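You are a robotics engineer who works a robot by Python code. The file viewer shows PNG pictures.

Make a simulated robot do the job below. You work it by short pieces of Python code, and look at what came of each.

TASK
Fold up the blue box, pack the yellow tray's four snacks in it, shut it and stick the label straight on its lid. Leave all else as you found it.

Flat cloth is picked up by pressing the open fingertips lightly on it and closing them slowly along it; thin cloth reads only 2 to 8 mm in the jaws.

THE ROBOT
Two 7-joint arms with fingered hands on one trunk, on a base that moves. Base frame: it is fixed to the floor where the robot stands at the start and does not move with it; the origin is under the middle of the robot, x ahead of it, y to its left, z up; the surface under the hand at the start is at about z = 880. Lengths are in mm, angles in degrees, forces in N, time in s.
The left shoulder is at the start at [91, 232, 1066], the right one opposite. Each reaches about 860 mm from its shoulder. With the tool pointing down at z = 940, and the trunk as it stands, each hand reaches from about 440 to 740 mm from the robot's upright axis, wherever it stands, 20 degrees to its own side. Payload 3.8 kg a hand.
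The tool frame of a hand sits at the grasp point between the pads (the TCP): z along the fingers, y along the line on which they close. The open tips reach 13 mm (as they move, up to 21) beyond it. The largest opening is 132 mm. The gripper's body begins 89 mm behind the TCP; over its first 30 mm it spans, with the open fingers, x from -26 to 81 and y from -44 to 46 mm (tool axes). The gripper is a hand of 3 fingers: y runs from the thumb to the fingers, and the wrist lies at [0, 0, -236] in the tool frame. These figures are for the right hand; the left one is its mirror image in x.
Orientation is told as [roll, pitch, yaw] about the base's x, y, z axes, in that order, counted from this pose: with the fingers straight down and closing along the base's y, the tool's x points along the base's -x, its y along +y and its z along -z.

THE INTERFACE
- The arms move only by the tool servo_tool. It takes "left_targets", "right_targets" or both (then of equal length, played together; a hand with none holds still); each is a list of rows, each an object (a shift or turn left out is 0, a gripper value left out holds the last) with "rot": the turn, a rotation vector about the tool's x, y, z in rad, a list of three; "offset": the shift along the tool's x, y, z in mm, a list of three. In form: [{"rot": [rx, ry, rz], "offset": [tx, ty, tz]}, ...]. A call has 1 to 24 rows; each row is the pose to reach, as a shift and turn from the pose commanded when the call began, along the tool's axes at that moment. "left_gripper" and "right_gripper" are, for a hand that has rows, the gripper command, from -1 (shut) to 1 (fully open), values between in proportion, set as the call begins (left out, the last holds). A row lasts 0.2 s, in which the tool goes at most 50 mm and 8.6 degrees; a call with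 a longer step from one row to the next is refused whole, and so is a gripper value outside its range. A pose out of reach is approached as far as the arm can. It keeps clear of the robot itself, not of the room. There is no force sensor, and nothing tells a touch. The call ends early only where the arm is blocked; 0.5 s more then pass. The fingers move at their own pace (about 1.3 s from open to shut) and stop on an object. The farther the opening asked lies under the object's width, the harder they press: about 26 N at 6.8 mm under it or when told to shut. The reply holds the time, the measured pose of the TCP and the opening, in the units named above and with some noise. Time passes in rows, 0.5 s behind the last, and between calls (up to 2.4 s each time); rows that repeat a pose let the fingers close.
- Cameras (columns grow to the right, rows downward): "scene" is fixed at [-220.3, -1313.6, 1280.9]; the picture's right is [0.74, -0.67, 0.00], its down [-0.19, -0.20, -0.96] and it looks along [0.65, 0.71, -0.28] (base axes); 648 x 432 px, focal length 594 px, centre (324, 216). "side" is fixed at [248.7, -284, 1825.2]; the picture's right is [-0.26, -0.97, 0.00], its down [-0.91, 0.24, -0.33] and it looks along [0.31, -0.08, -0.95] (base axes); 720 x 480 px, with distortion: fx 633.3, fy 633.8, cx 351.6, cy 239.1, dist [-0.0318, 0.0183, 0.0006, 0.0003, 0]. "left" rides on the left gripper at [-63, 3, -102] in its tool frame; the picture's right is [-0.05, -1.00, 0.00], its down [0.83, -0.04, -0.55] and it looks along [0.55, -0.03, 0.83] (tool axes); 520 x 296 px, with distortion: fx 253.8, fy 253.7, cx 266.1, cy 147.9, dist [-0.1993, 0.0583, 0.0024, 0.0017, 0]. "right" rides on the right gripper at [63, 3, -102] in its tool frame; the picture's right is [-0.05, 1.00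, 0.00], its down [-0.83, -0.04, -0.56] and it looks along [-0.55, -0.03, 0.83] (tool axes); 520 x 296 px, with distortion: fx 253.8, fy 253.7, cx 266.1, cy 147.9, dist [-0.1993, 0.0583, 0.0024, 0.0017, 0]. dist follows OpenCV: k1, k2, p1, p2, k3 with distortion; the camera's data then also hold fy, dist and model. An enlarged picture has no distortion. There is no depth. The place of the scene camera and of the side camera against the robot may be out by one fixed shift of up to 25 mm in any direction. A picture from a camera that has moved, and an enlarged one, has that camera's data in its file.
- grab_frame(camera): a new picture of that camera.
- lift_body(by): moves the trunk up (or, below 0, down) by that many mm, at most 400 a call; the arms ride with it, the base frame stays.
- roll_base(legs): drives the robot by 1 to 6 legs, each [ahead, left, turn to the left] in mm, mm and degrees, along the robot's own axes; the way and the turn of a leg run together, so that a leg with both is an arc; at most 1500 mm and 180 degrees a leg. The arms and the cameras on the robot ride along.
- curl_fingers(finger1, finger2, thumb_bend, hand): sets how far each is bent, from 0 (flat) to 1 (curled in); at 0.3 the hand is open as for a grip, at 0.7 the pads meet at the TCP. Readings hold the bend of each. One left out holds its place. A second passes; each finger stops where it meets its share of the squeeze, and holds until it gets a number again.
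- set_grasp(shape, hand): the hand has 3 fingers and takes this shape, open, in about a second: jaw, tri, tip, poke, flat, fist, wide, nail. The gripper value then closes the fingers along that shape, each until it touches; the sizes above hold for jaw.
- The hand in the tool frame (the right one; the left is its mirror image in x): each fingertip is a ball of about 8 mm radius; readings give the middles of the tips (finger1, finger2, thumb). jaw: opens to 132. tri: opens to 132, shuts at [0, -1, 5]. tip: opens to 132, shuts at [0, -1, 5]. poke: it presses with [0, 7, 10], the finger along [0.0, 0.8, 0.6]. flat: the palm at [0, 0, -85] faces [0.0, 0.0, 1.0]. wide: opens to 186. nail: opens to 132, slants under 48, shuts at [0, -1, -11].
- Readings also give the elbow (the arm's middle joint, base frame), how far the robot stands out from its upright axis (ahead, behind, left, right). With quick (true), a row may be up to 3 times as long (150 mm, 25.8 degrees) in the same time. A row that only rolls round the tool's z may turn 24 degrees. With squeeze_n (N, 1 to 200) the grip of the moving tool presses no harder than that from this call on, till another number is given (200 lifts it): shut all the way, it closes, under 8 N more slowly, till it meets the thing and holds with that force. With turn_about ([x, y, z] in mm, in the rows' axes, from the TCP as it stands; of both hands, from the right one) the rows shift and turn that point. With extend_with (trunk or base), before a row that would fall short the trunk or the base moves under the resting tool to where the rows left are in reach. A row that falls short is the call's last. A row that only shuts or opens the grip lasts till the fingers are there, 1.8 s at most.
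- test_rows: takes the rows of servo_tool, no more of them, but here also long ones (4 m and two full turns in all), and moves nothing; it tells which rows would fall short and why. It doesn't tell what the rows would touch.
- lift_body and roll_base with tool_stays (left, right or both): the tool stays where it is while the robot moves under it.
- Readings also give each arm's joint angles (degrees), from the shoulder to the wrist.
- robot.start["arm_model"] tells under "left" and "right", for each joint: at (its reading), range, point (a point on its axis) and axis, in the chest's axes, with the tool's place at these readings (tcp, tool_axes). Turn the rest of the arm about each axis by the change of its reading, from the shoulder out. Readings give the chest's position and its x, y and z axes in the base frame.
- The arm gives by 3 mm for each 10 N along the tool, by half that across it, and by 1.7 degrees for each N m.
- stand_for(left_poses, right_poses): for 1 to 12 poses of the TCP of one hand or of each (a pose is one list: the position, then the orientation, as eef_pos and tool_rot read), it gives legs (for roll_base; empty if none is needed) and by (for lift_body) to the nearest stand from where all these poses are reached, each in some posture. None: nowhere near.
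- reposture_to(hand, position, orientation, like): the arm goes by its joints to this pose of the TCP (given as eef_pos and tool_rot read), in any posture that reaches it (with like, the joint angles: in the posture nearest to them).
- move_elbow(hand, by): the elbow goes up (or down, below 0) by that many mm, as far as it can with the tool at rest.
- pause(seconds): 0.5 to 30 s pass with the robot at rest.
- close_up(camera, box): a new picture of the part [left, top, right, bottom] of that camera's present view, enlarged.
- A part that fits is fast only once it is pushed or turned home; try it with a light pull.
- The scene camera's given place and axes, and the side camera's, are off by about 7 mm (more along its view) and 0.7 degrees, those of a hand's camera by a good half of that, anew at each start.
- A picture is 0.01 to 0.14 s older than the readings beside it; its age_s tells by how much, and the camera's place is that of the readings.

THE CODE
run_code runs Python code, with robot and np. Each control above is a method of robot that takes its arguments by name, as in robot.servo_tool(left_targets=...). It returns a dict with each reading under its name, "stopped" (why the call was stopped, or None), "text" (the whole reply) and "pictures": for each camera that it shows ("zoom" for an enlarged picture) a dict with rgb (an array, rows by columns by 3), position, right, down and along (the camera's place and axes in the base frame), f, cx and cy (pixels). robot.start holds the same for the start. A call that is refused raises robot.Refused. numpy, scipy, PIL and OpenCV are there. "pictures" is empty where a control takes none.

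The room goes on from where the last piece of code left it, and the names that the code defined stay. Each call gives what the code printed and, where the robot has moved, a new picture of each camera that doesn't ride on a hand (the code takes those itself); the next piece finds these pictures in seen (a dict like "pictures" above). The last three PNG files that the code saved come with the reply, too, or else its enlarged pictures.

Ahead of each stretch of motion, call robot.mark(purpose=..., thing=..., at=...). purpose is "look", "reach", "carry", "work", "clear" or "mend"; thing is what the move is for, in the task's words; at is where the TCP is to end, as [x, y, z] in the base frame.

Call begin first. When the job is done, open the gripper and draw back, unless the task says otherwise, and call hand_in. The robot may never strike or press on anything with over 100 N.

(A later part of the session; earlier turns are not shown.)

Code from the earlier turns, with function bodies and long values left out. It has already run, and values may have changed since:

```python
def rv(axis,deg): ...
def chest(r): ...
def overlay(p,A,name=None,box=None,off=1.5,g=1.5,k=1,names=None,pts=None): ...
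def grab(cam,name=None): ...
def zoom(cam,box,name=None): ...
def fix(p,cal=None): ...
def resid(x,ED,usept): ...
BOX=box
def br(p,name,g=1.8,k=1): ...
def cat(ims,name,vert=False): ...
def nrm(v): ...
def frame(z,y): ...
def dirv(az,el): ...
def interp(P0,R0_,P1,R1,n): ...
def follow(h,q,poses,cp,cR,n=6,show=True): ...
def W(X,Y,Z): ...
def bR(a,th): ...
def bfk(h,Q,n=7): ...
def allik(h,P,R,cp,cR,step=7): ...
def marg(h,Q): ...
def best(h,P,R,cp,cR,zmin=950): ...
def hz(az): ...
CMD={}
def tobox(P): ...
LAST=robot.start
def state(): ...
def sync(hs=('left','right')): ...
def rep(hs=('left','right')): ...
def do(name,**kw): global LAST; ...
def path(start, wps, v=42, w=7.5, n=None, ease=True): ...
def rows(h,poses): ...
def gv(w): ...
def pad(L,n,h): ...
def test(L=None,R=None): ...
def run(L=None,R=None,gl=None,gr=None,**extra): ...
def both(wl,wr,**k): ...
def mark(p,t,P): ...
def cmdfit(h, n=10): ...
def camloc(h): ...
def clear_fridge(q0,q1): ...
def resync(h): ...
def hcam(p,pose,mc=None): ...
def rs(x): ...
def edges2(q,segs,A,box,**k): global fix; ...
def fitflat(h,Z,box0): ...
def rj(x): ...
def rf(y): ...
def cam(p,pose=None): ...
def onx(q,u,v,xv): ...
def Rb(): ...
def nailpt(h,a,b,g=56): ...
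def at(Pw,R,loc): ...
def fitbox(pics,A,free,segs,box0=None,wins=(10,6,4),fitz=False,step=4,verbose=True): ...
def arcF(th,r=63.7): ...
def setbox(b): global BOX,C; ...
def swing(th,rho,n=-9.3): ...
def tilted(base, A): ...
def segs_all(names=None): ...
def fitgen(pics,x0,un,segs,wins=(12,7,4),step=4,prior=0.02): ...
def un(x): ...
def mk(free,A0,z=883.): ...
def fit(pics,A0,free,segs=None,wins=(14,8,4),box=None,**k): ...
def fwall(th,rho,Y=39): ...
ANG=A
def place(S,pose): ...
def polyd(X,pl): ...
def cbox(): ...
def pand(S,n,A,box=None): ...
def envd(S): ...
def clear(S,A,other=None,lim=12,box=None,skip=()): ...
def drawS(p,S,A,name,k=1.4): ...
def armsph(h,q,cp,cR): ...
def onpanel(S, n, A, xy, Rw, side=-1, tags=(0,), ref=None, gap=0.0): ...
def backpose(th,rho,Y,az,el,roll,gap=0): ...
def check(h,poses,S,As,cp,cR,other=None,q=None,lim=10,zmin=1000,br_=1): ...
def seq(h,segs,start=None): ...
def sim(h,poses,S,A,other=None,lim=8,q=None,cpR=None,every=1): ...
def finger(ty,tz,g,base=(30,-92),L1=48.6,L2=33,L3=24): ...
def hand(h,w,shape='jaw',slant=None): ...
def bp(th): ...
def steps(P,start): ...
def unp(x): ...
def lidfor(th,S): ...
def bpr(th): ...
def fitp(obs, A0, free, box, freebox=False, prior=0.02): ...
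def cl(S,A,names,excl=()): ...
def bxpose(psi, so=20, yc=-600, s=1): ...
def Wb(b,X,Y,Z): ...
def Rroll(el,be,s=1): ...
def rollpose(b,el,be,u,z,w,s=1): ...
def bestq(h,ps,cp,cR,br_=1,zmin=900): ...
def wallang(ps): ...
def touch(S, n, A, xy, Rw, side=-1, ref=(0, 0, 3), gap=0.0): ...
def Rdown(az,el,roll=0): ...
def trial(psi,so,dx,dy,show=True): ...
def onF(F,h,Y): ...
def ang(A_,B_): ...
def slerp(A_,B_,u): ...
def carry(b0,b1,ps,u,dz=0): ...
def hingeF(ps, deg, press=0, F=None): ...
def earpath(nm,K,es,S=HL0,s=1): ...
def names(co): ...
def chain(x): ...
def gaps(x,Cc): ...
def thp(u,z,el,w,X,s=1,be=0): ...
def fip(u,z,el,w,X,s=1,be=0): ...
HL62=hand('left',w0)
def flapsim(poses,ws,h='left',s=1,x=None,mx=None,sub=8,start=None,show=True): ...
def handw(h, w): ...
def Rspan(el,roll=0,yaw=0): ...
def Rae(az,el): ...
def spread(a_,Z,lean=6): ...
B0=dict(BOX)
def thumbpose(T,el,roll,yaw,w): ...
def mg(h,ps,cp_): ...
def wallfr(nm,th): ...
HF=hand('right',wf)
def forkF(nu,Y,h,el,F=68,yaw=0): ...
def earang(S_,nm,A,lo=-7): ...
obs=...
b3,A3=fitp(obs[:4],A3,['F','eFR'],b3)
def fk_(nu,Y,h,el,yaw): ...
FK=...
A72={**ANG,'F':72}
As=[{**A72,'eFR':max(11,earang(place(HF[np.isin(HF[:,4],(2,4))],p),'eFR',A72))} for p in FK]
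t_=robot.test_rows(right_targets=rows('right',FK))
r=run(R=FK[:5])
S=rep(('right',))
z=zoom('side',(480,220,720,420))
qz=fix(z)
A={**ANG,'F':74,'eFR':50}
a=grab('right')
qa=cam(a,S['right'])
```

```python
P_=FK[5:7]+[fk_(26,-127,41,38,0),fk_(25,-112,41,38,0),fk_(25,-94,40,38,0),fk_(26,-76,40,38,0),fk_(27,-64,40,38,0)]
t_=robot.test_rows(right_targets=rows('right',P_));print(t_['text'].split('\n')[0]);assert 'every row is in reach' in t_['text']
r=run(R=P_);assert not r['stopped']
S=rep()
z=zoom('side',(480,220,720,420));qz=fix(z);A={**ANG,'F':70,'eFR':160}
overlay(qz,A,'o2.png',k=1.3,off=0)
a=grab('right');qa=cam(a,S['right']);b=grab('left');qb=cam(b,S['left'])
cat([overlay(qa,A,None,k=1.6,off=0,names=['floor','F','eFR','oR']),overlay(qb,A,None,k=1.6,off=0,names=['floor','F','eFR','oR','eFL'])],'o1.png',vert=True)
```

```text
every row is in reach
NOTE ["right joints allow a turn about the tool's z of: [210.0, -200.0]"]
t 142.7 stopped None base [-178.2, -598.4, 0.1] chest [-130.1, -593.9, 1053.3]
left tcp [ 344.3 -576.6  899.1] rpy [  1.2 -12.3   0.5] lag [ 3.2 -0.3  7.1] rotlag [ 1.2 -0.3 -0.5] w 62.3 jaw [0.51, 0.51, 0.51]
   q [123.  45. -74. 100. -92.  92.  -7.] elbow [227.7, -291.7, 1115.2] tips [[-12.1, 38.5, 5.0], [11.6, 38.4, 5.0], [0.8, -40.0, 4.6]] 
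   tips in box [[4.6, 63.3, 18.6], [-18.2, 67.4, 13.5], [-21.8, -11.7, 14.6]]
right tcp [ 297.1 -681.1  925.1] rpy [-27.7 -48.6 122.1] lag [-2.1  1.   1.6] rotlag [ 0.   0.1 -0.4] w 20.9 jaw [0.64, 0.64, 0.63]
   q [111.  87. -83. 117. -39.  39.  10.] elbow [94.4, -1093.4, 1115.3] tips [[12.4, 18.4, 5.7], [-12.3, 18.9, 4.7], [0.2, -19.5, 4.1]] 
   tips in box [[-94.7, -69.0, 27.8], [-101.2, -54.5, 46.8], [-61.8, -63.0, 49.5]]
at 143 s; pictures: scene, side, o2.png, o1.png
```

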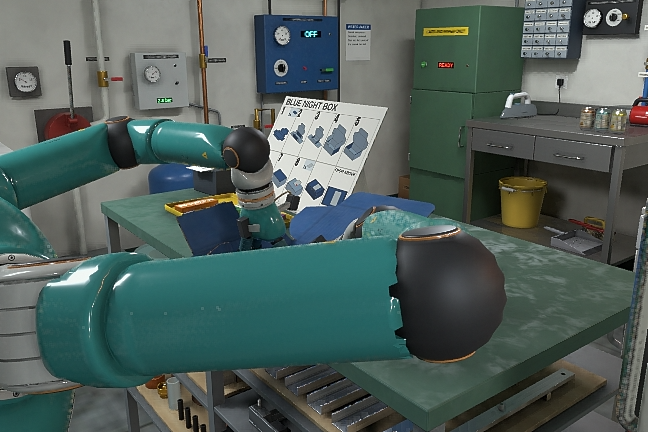

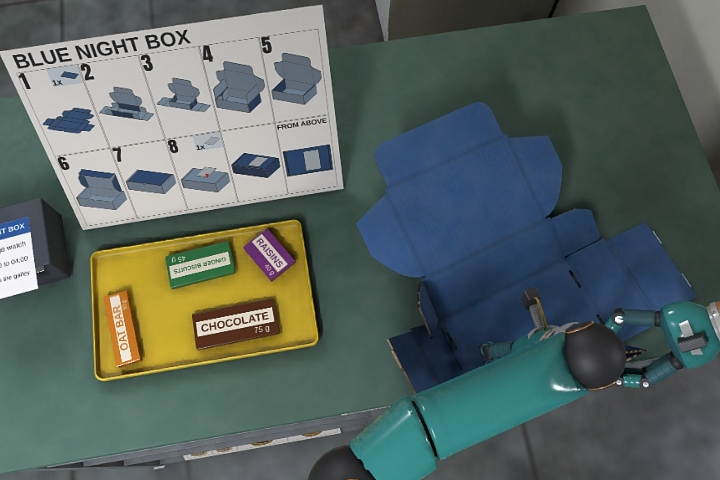

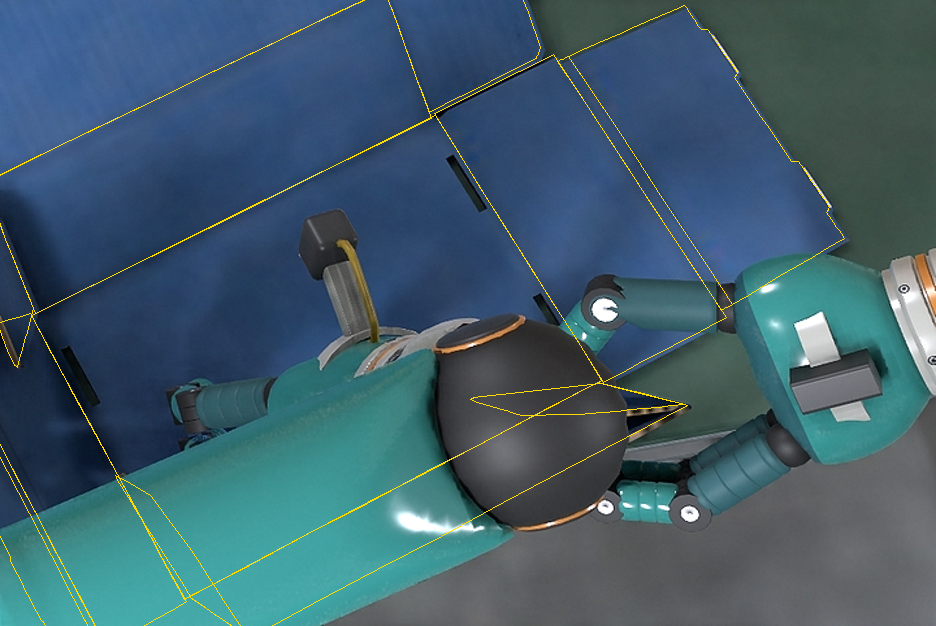

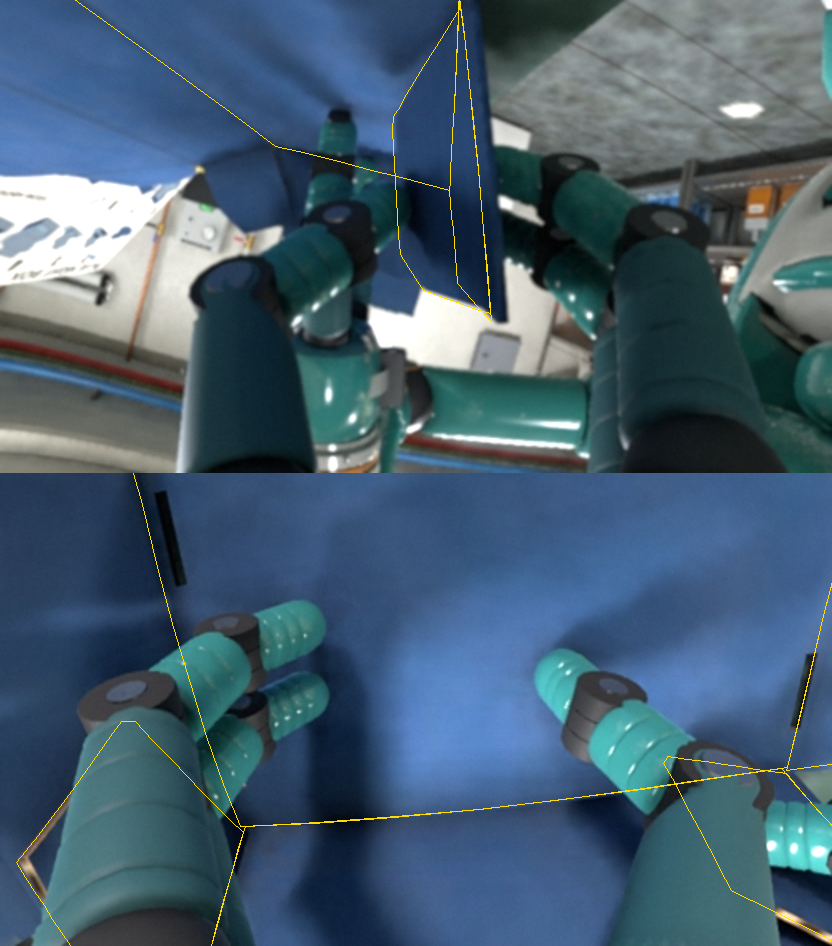

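```python
l0=CMD['left'];g0=CMD['right'];pv=np.array([344,-576.5,0])
def spin(ps,deg,d=(0,0,0)): R=rv([0,0,1],deg);return (pv+R@(ps[0]-pv)+np.array(d,float),R@ps[1])
le=(l0[0]+[2.5,0,6.5],l0[1])
L=[le,le]+[spin(le,d) for d in(-2,-6,-10,-13)]+[spin(le,-13,(0,0,-3.5)),spin(le,-13,(0,0,-6.5))]
R_=[g0,g0]+[spin(g0,d) for d in(-2,-6,-10,-13)]+[spin(g0,-13)]*2
ret=[spin(p,-13) for p in(fk_(26,-78,40,38,0),fk_(27,-108,42,38,0),fk_(30,-142,47,37,0),fk_(48,-176,58,35,0))]
t_=robot.test_rows(left_targets=rows('left',pad(L,12,'left')),right_targets=rows('right',R_+ret));print(t_['text'].split('\n')[0]);assert 'every row is in reach' in t_['text']
mark('mend','blue box',R_[-1][0])
r=run(L=L,R=R_+ret);assert not r['stopped']
S=rep()
bb={'c':spin((BOX['c'],np.eye(3)),-13)[0],'yaw':BOX['yaw']-13}
z=zoom('side',(340,80,720,480));qz=fix(z)
b3,A3=fit([qz],{**ANG,'eFR':85,'F':70},['B','lid'],segs=segs_all(['iR','eBR','dL','dR','tuck']),wins=(24,12,6,3),box=bb)
overlay(qz,A3,'o2.png',k=1.5,off=0,box=b3)
a=grab('right');qa=cam(a,S['right']);overlay(qa,A3,'o1.png',k=2,off=0,box=b3)
```

```text
every row is in reach
NOTE ["left joints allow a turn about the tool's z of: [150.0, -190.0]", "right joints allow a turn about the tool's z of: [170.0, -170.0]"]
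t 146.4 stopped None base [-178.2, -598.4, 0.0] chest [-131.1, -595.8, 1053.2]
left tcp [ 343.9 -580.8  900. ] rpy [  0.6 -11.9 -11.8] lag [ 0.3 -4.6  8. ] rotlag [ 0.6 -0.   0.1] w 61.1 jaw [0.51, 0.52, 0.51]
   q [121.  46. -73. 101. -92.  89. -20.] elbow [226.3, -283.4, 1111.9] tips [[-12.1, 38.5, 5.0], [12.2, 38.0, 5.3], [0.8, -40.0, 4.6]] 
   tips in box [[10.6, 54.2, 19.0], [-11.5, 62.9, 13.7], [-31.4, -13.3, 15.9]]
right tcp [ 287.4 -783.9  944.9] rpy [-29.4 -51.3 111.5] lag [ 0.3 -2.  -2.1] rotlag [ 0.1  0.1 -0.2] w 20.4 jaw [0.64, 0.64, 0.64]
   q [108. 107. -84. 122. -28.  39.   1.] elbow [-7.6, -1133.2, 1135.8] tips [[12.4, 18.4, 5.7], [-11.9, 17.5, 4.8], [0.2, -19.5, 4.1]] 
   tips in box [[-124.0, -164.3, 47.5], [-126.2, -150.2, 67.2], [-90.8, -166.3, 69.5]]
['B', 'lid'] [37] [ 363.7 -605.4    0.4   20.9    3. ] rms 1.93
at 146 s; pictures: scene, side, o2.png, o1.png
```

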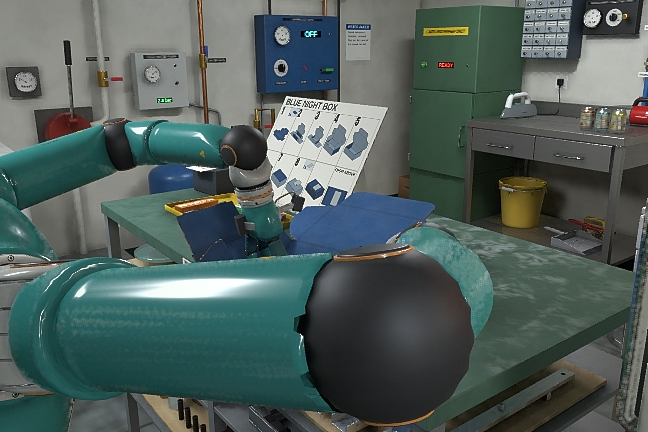

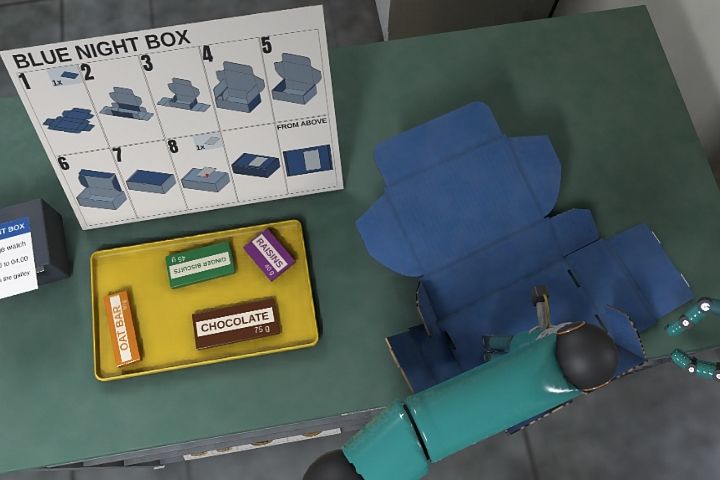

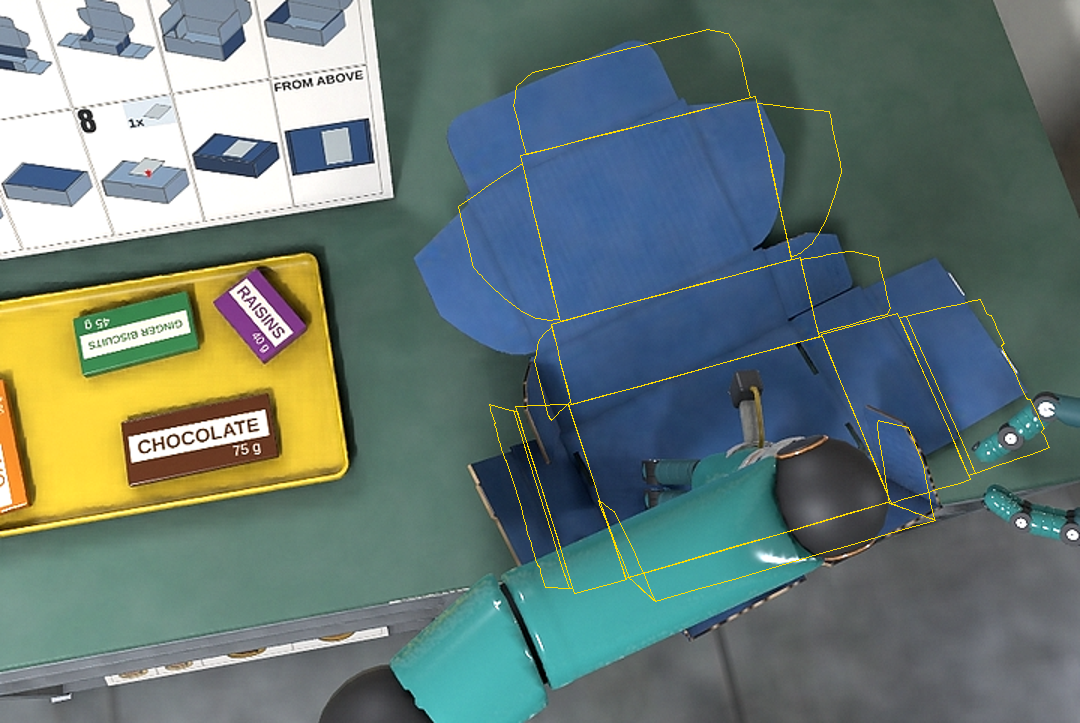

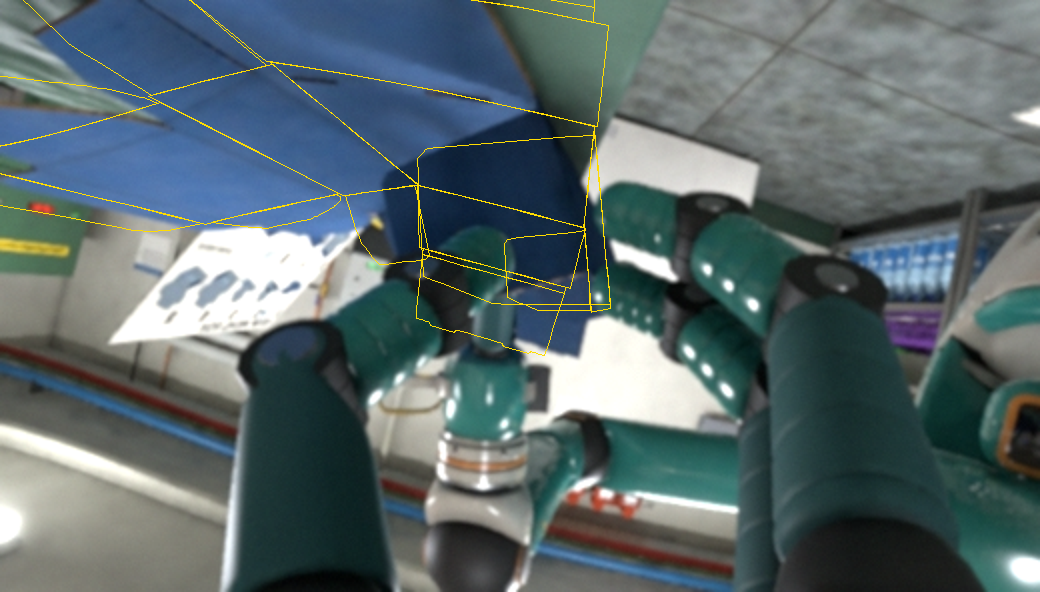

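```python
b3,A3=fit([qz],{**ANG,'eFR':85,'F':52},['B','lid'],segs=segs_all(['iR','eBR','dL','dR','tuck']),wins=(8,3))
obs=[(qz,1.5,'F',(-144.5,113),(688,638)),(qz,1.5,'F',(-144.5,-113),(933,518)),(qz,1.5,'eFR',(-139.5,-157),(928,460)),(qz,1.5,'eFR',(-127,-182.5),(908,426)),(qz,1.5,'eFR',(-79,-181),(868,406))]
b3,A3=fitp(obs,A3,['F','eFR'],b3)
overlay(qz,A3,'o2.png',k=1.5,off=0,box=b3);overlay(qa,A3,'o1.png',k=2,off=0,box=b3)
setbox(b3);ANG.update({k:round(float(v),1) for k,v in A3.items()})
cp,cR=chest(LAST)
for yaw in(-10,0,10):
    print(yaw,[mg('right',thumbpose(T,el,rl,yaw,100),cp) for T,el,rl in(((120,-190,14),28,35),((120,-108,14),28,35),((100,-106,40),30,20),((85,-106,46),33,5))],mg('right',thumbpose((85,-106,46),35,0,yaw+10,186),cp))
```

```text
['B', 'lid'] [198] [ 364.7 -599.2   10.8   28.1  -10.2] rms 0.26
res [[1.3, 3.4], [6.0, -5.5], [-1.2, -0.1], [0.3, 0.0], [0.7, 0.6]]
{'B': 28.1, 'F': 53.9, 'lid': -10.2, 'eFL': 82.0, 'eFR': 89.5, 'eBL': 62.0, 'eBR': -1.9, 'tuck': -2.0, 'oL': 44.0, 'sL': 12.0, 'iL': 12.0} [ 364.7 -599.2  883. ] 10.8
-10 ['57/71', '69/58', '78/56', '84/55'] 87/61
0 ['37/90', '54/75', '66/70', '72/67'] 76/74
10 ['-', '30/95', '49/86', '58/82'] 62/87
at 146 s; pictures: o2.png, o1.png
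```

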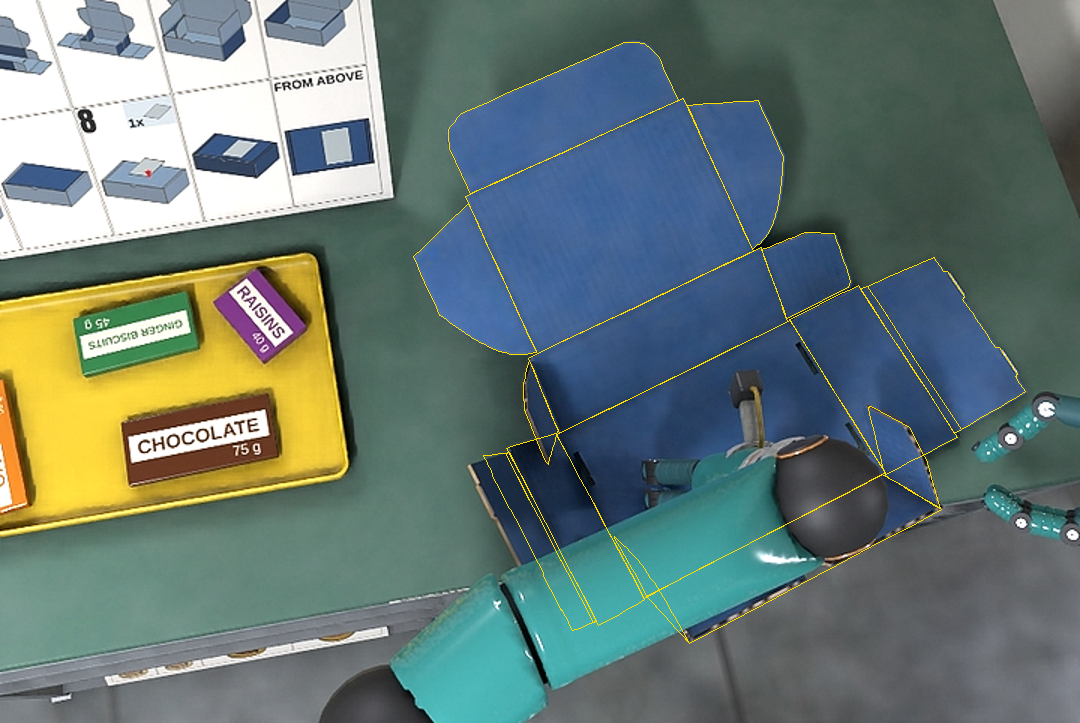

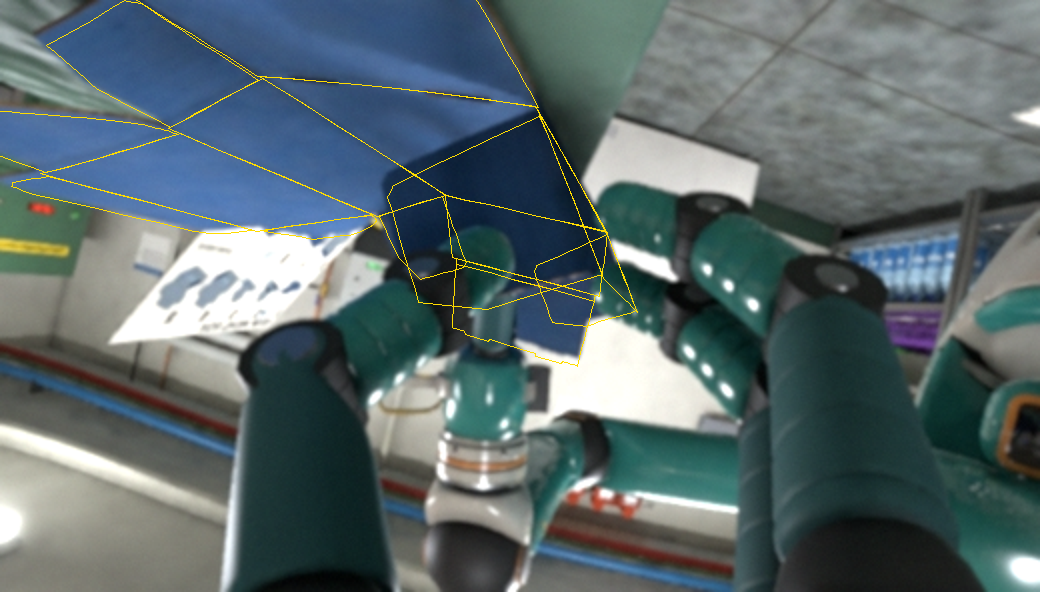

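```python
print(clear(place(handw('right',186),CMD['right']),ANG,lim=30))
mark('reach','front wall of the blue box',W(-50,-100,40))
r=do('set_grasp',shape='wide',hand='right')
S=rep(('right',))
a=grab('right');qa=cam(a,S['right']);drawS(qa,place(handw('right',186),S['right']),ANG,'o1.png',k=2)
z=zoom('side',(560,240,720,440));qz=fix(z);drawS(qz,place(handw('right',186),S['right']),ANG,'o2.png',k=1.4)
```

```text
t 147.4 stopped None base [-178.2, -598.4, 0.1] chest [-131.0, -595.7, 1053.2]
right tcp [ 287.6 -783.8  944.9] rpy [-29.4 -51.3 111.5] lag [ 0.5 -1.9 -2.1] rotlag [ 0.1  0.1 -0.2] w 150.4 wide [0.06, 0.05, 0.32]
   q [108. 107. -84. 122. -28.  39.   1.] elbow [-7.6, -1133.2, 1135.8] tips [[12.3, 99.0, -9.4], [-12.0, 99.4, -10.5], [0.0, -97.1, -10.9]] 
   tips in box [[-203.9, -160.5, 31.0], [-207.5, -146.3, 50.5], [-24.0, -196.0, 101.6]]
at 148 s; pictures: scene, side, o1.png, o2.png
```

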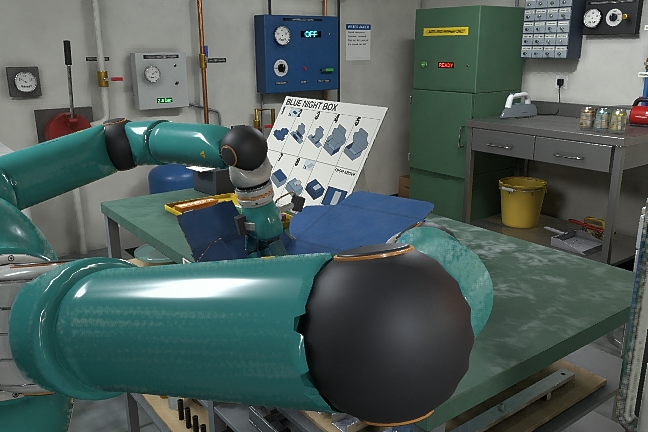

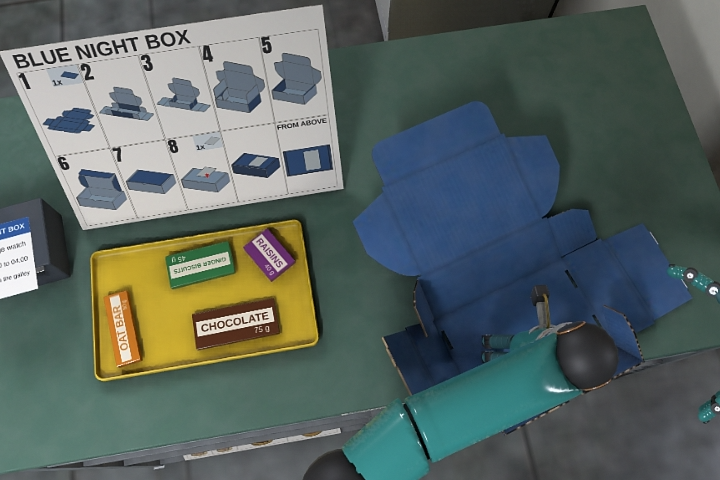

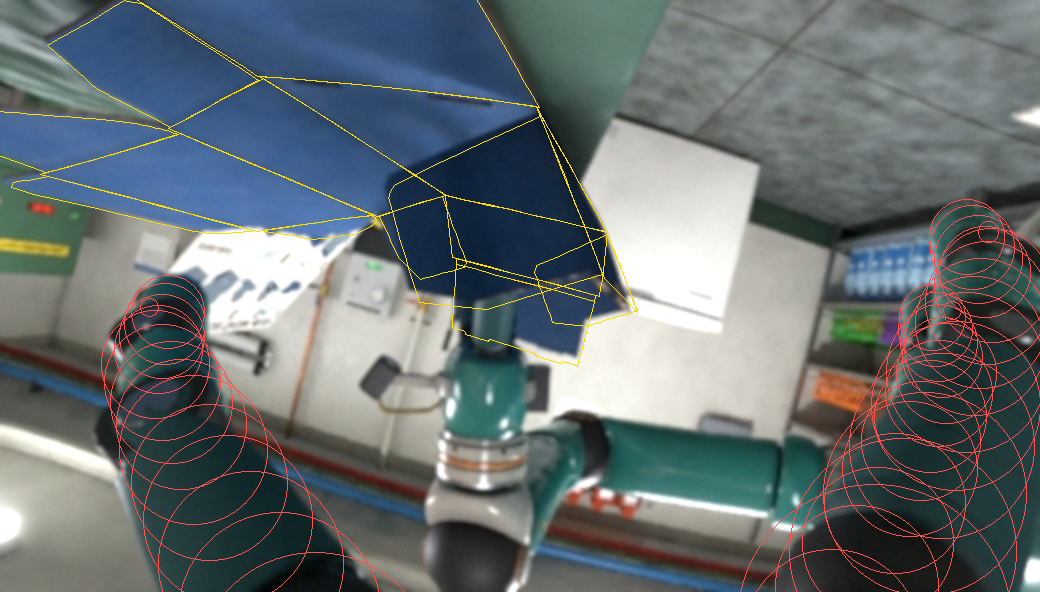

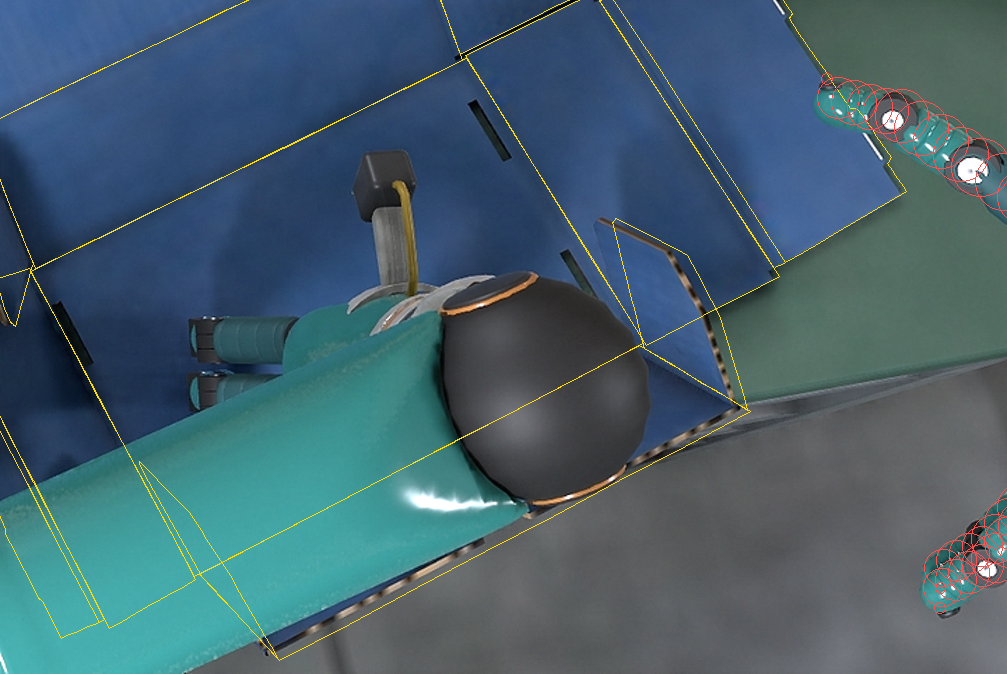

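```python
z=zoom('side',(340,80,720,480));qz=fix(z)
b3,A3=fit([qz],ANG,['B','lid'],segs=segs_all(['iR','eBR','dL','dR','tuck']),wins=(10,5,3));setbox(b3)
def gw(w): return w*132/186
wh=110;HH=hand('right',wh);F2=HH[HH[:,4]==1][0,:3];TH=HH[HH[:,4]==2][0,:3]
def pushF(F,Fh,el=33,h=48,Y=-94,gap=0,yaw=0):
    o,u,n_=wallfr('F',Fh);e=np.radians(el);R=Rb()@rv(u,yaw)@frame(np.array([0,np.cos(e),0])-np.sin(e)*u,-n_)
    return touch(HH[np.isin(HH[:,4],(0,1,3))],'F',{**ANG,'F':F},(-74-h,Y),R,ref=F2,gap=gap)
def hookB(B,h,nu,Y,el,roll,yaw,w=wh):
    o,u,n_=wallfr('B',B);return thumbpose(o+h*u+nu*n_+[0,Y,0],el,roll,yaw,w)
g0=CMD['right'];p0=pushF(54,68,gap=7)
pre=(p0[0]+Rb()@[-3,-45,14],p0[1])
PFW=path(g0,[pre],n=4)+[(p0[0]+Rb()@[-1,-18,6],p0[1]),p0]+[pushF(F,Fh) for F,Fh in((60,71),(70,77),(81,84),(89,88))]
e1=PFW[-1]
H0=hookB(28,50,-10.5,-204,28,35,-4)
OUT=[(e1[0]+Rb()@[-6,-14,2],e1[1]),(e1[0]+Rb()@[-8,-44,6],e1[1]@rv([0,0,1],3))]
OUT+=path(OUT[-1],[(H0[0]+Rb()@[-25,-4,16],slerp(e1[1],H0[1],0.8)),H0],w=8.3)
print(steps(PFW+OUT,g0))
cp,cR=chest(LAST)
As=[ANG]*6+[{**ANG,'F':F} for F in(60,70,81,89,82)]+[{**ANG,'F':68}]*(len(OUT)-1)
sim('right',PFW+OUT,HH,As,other=place(HL62,CMD['left']),lim=7)
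t_=robot.test_rows(right_targets=rows('right',PFW+OUT));print(t_['text'].split('\n')[0])
```

```text
['B', 'lid'] [195] [ 365.7 -595.    10.4   28.5  -10.5] rms 0.30
[(9, np.float64(2.3)), (18, np.float64(4.6)), (18, np.float64(4.6)), (9, np.float64(2.3)), (28, np.float64(0.0)), (19, np.float64(0.0)), (13, np.float64(3.0)), (9, np.float64(6.0)), (10, np.float64(7.0)), (8, np.float64(4.0)), (15, np.float64(0.0)), (30, np.float64(3.0)), (11, np.float64(3.6)), (23, np.float64(7.2)), (23, np.float64(7.2)), (23, np.float64(7.2)), (23, np.float64(7.2)), (14, np.float64(3.6))]
r 0 [-103. -166.   66.] [104 104 -80 119 -27  41  -2]  
r 1 [ -87. -160.   63.] [101  99 -77 114 -25  44  -6]  
r 2 [ -70. -153.   60.] [ 99  94 -74 108 -25  48 -10]  
r 3 [ -62. -150.   58.] [ 98  92 -72 105 -26  51 -11]  
r 4 [ -60. -123.   50.] [ 97  89 -71 108 -29  46  -8]  table:f1 6.9
r 5 [ -59. -105.   44.] [ 97  87 -70 109 -32  44  -5]  F:fing 6.9, table:f1 2.5, table:fing 4.5
r 6 [ -48. -105.   50.] [ 98  84 -70 105 -32  48  -1]  F:f2 4.0, F:fing 0.0, eFR:fing 0.7
r 7 [ -39. -105.   49.] [ 99  81 -70 100 -33  53   4]  F:f2 3.1, F:fing 0.0, eFR:fing 0.9
r 8 [ -29. -105.   46.] [101  77 -70  94 -32  60   9]  F:f2 2.2, F:fing 0.0, eFR:f1 5.5, eFR:fing 1.1
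r 9 [ -22. -105.   44.] [101  74 -70  89 -32  63  12]  F:f1 0.9, F:fing 0.0, eFR:f1 3.4, eFR:fing 1.4
r 10 [ -28. -119.   46.] [100  76 -69  90 -32  65  11]  F:f2 1.0, F:fing 0.2, eFR:f2 3.1, eFR:fing 1.7
r 11 [ -30. -149.   50.] [ 99  78 -68  87 -31  69  11]  
r 12 [ -20. -154.   52.] [ 99  77 -68  83 -30  71  14]  
r 13 [  -1. -165.   56.] [101  74 -68  76 -29  74  19]  
r 14 [  19. -176.   60.] [102  71 -69  68 -28  78  23]  
r 15 [  39. -186.   64.] [104  67 -70  60 -27  82  28]  
r 16 [  60. -189.   57.] [105  62 -71  51 -27  85  33]  
r 17 [  72. -187.   50.] [105  59 -72  45 -26  86  35]  
every row is in reach
at 148 s; pictures: scene, side, 481_zoom.png
```

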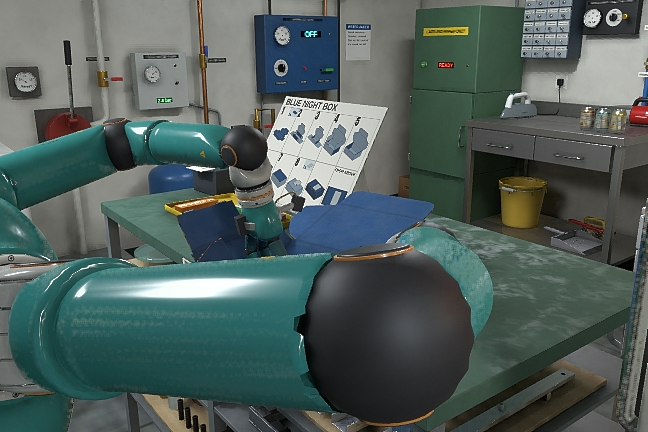

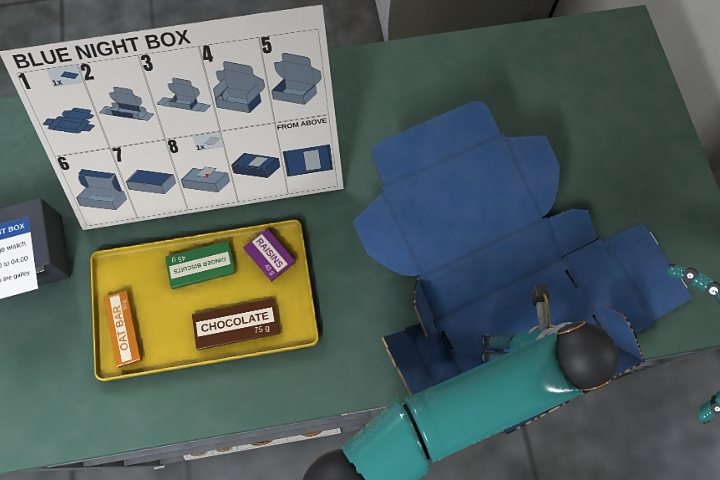

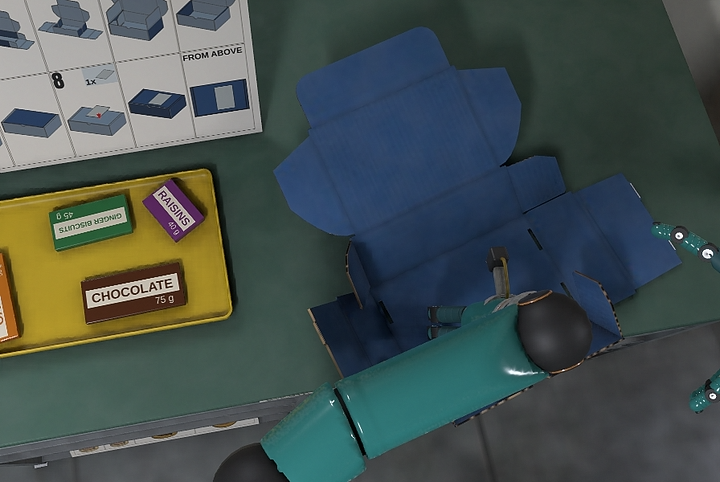

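```python
p0=pushF(54,68,h=55,gap=7)
PA=path(g0,[(p0[0]+Rb()@[-3,-42,10],p0[1]),(p0[0]+Rb()@[-1,-16,4],p0[1])],n=5)
r=run(R=PA,gr=gw(wh));assert not r['stopped']
S=rep()
print(HH[HH[:,4]<=2][::2].round(1))
a=grab('right');qa=cam(a,S['right']);drawS(qa,place(HH,S['right']),ANG,'o1.png',k=2)
```

```text
NOTE ["right joints allow a turn about the tool's z of: [220.0, -190.0]"]
t 149.2 stopped None base [-178.2, -598.4, 0.1] chest [-130.9, -595.1, 1054.7]
left tcp [ 345.6 -578.4  899.3] rpy [  1.  -12.1 -12. ] lag [ 2.  -2.2  7.3] rotlag [ 0.9 -0.3 -0. ] w 62.6 jaw [0.51, 0.5, 0.51]
   q [121.  46. -73. 101. -92.  89. -20.] elbow [227.7, -283.3, 1114.3] tips [[-12.1, 38.5, 5.0], [12.1, 41.0, 4.7], [0.8, -40.0, 4.6]] 
   tips in box [[9.7, 50.7, 18.6], [-11.3, 62.1, 13.9], [-31.7, -17.1, 15.0]]
right tcp [ 324.5 -725.1  929.1] rpy [-36.3 -50.8 130.1] lag [-0.1  0.2 -3.7] rotlag [-0.3 -0.  -0.1] w 112.6 wide [0.36, 0.37, 0.35]
   q [109.  90. -86. 109. -23.  44. -13.] elbow [82.5, -1102.0, 1116.1] tips [[12.2, 62.4, 5.0], [-11.5, 62.7, 5.0], [0.4, -65.7, 4.7]] 
   tips in box [[-117.1, -123.1, 14.8], [-124.8, -110.1, 33.0], [-2.1, -116.8, 72.0]]
[[ 12.   63.    5.    7.8   0. ]
 [-12.   63.    5.    7.8   1. ]
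 [  0.  -63.8   4.2   8.6   2. ]]
at 149 s; pictures: scene, side, o1.png
```

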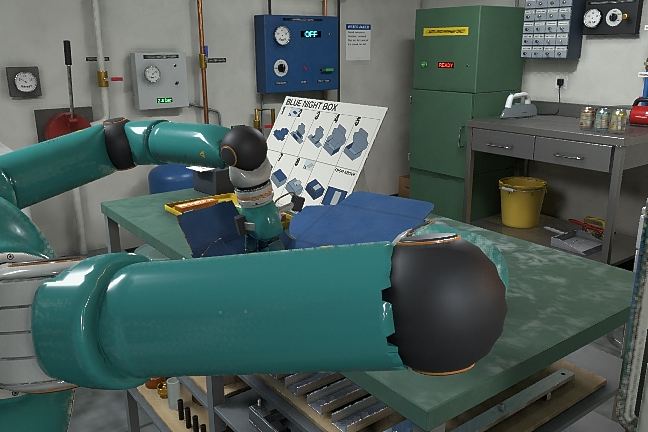

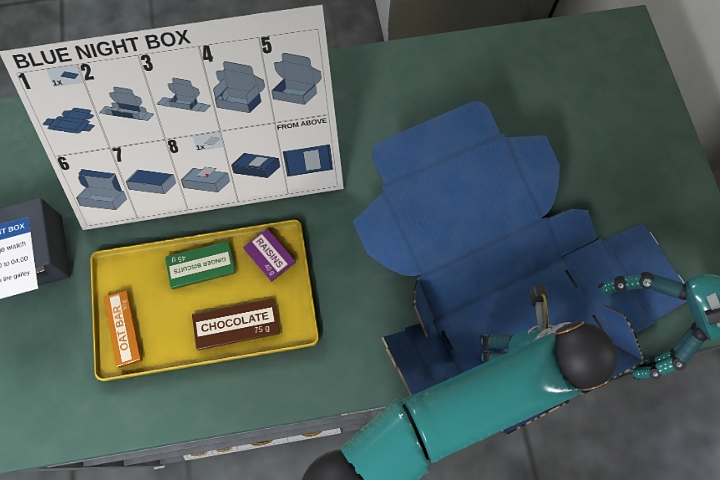

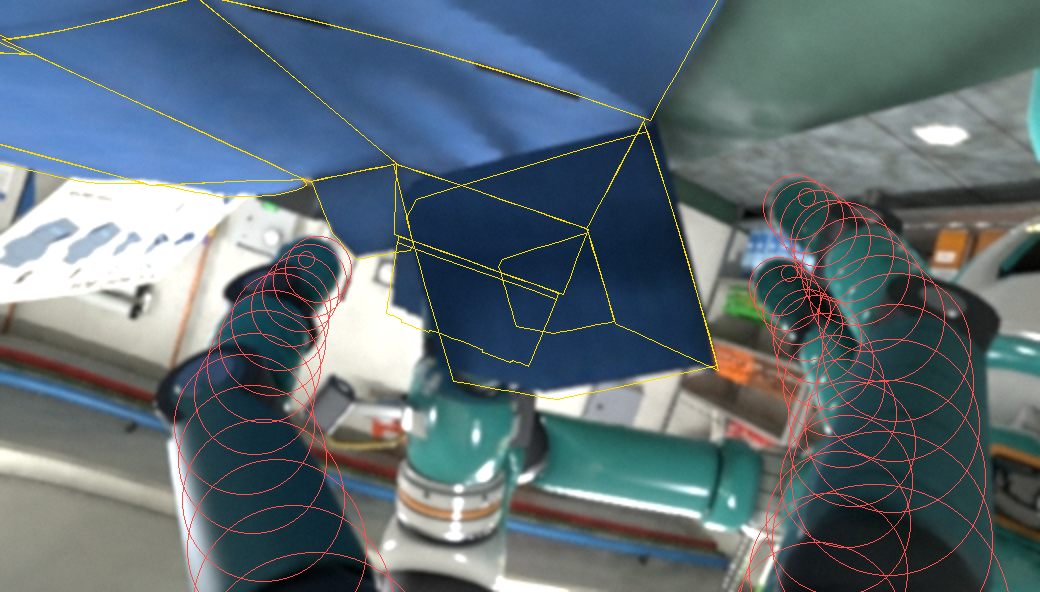

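```python
PP=[p0]+[pushF(F,Fh,h=h_) for F,Fh,h_ in((60,71,52),(70,77,50),(81,84,48),(89,88,48))]
e1=PP[-1]
H0=hookB(28.5,53,-10.5,-206,28,35,-4)
OUT=[(e1[0]+Rb()@[-7,-14,2],e1[1]),(e1[0]+Rb()@[-10,-44,6],e1[1]@rv([0,0,1],3))]
OUT+=path(OUT[-1],[(H0[0]+Rb()@[-25,-4,16],slerp(e1[1],H0[1],0.8)),H0],w=8.3)
mark('work','front wall of the blue box',e1[0])
r=run(R=PP+OUT);assert not r['stopped']
S=rep()
z=zoom('side',(340,80,720,480));qz=fix(z)
b3,A3=fit([qz],{**ANG,'F':68},['B','lid'],segs=segs_all(['iR','eBR','dL','dR','tuck']),wins=(10,5,3))
overlay(qz,A3,'o2.png',k=1.5,off=0,box=b3)
a=grab('right');qa=cam(a,S['right']);drawS(qa,place(HH,S['right']),A3,'o1.png',k=2)
```

```text
NOTE ["right joints allow a turn about the tool's z of: [160.0, -210.0]"]
t 152.5 stopped None base [-178.3, -598.4, 0.1] chest [-130.5, -595.1, 1055.2]
left tcp [ 345.3 -577.3  899.8] rpy [  1.1 -12.1 -11.9] lag [ 1.7 -1.1  7.8] rotlag [ 1.  -0.3  0.1] w 62.2 jaw [0.51, 0.51, 0.51]
   q [121.  46. -73. 101. -92.  89. -20.] elbow [225.3, -281.5, 1110.5] tips [[-12.1, 38.5, 5.0], [11.8, 39.2, 5.4], [0.8, -40.0, 4.6]] 
   tips in box [[9.5, 51.9, 19.2], [-11.7, 61.4, 13.8], [-31.7, -16.0, 15.4]]
right tcp [ 470.5 -767.8  929.1] rpy [ 47.2 -46.4  40.2] lag [-2.6 -0.5 -1.7] rotlag [ 0.1 -0.  -0. ] w 110.2 wide [0.37, 0.37, 0.37]
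   q [113.  60. -95.  44.  -8.  84.  26.] elbow [197.6, -985.2, 1079.2] tips [[12.2, 62.4, 5.0], [-11.5, 62.7, 5.0], [-0.5, -64.5, 3.9]] 
   tips in box [[15.0, -168.4, 70.5], [28.9, -160.2, 87.8], [123.8, -206.3, 16.0]]
['B', 'lid'] [195] [ 365.7 -595.1   10.4   28.4  -10.4] rms 0.26
at 153 s; pictures: scene, side, o2.png, o1.png
```

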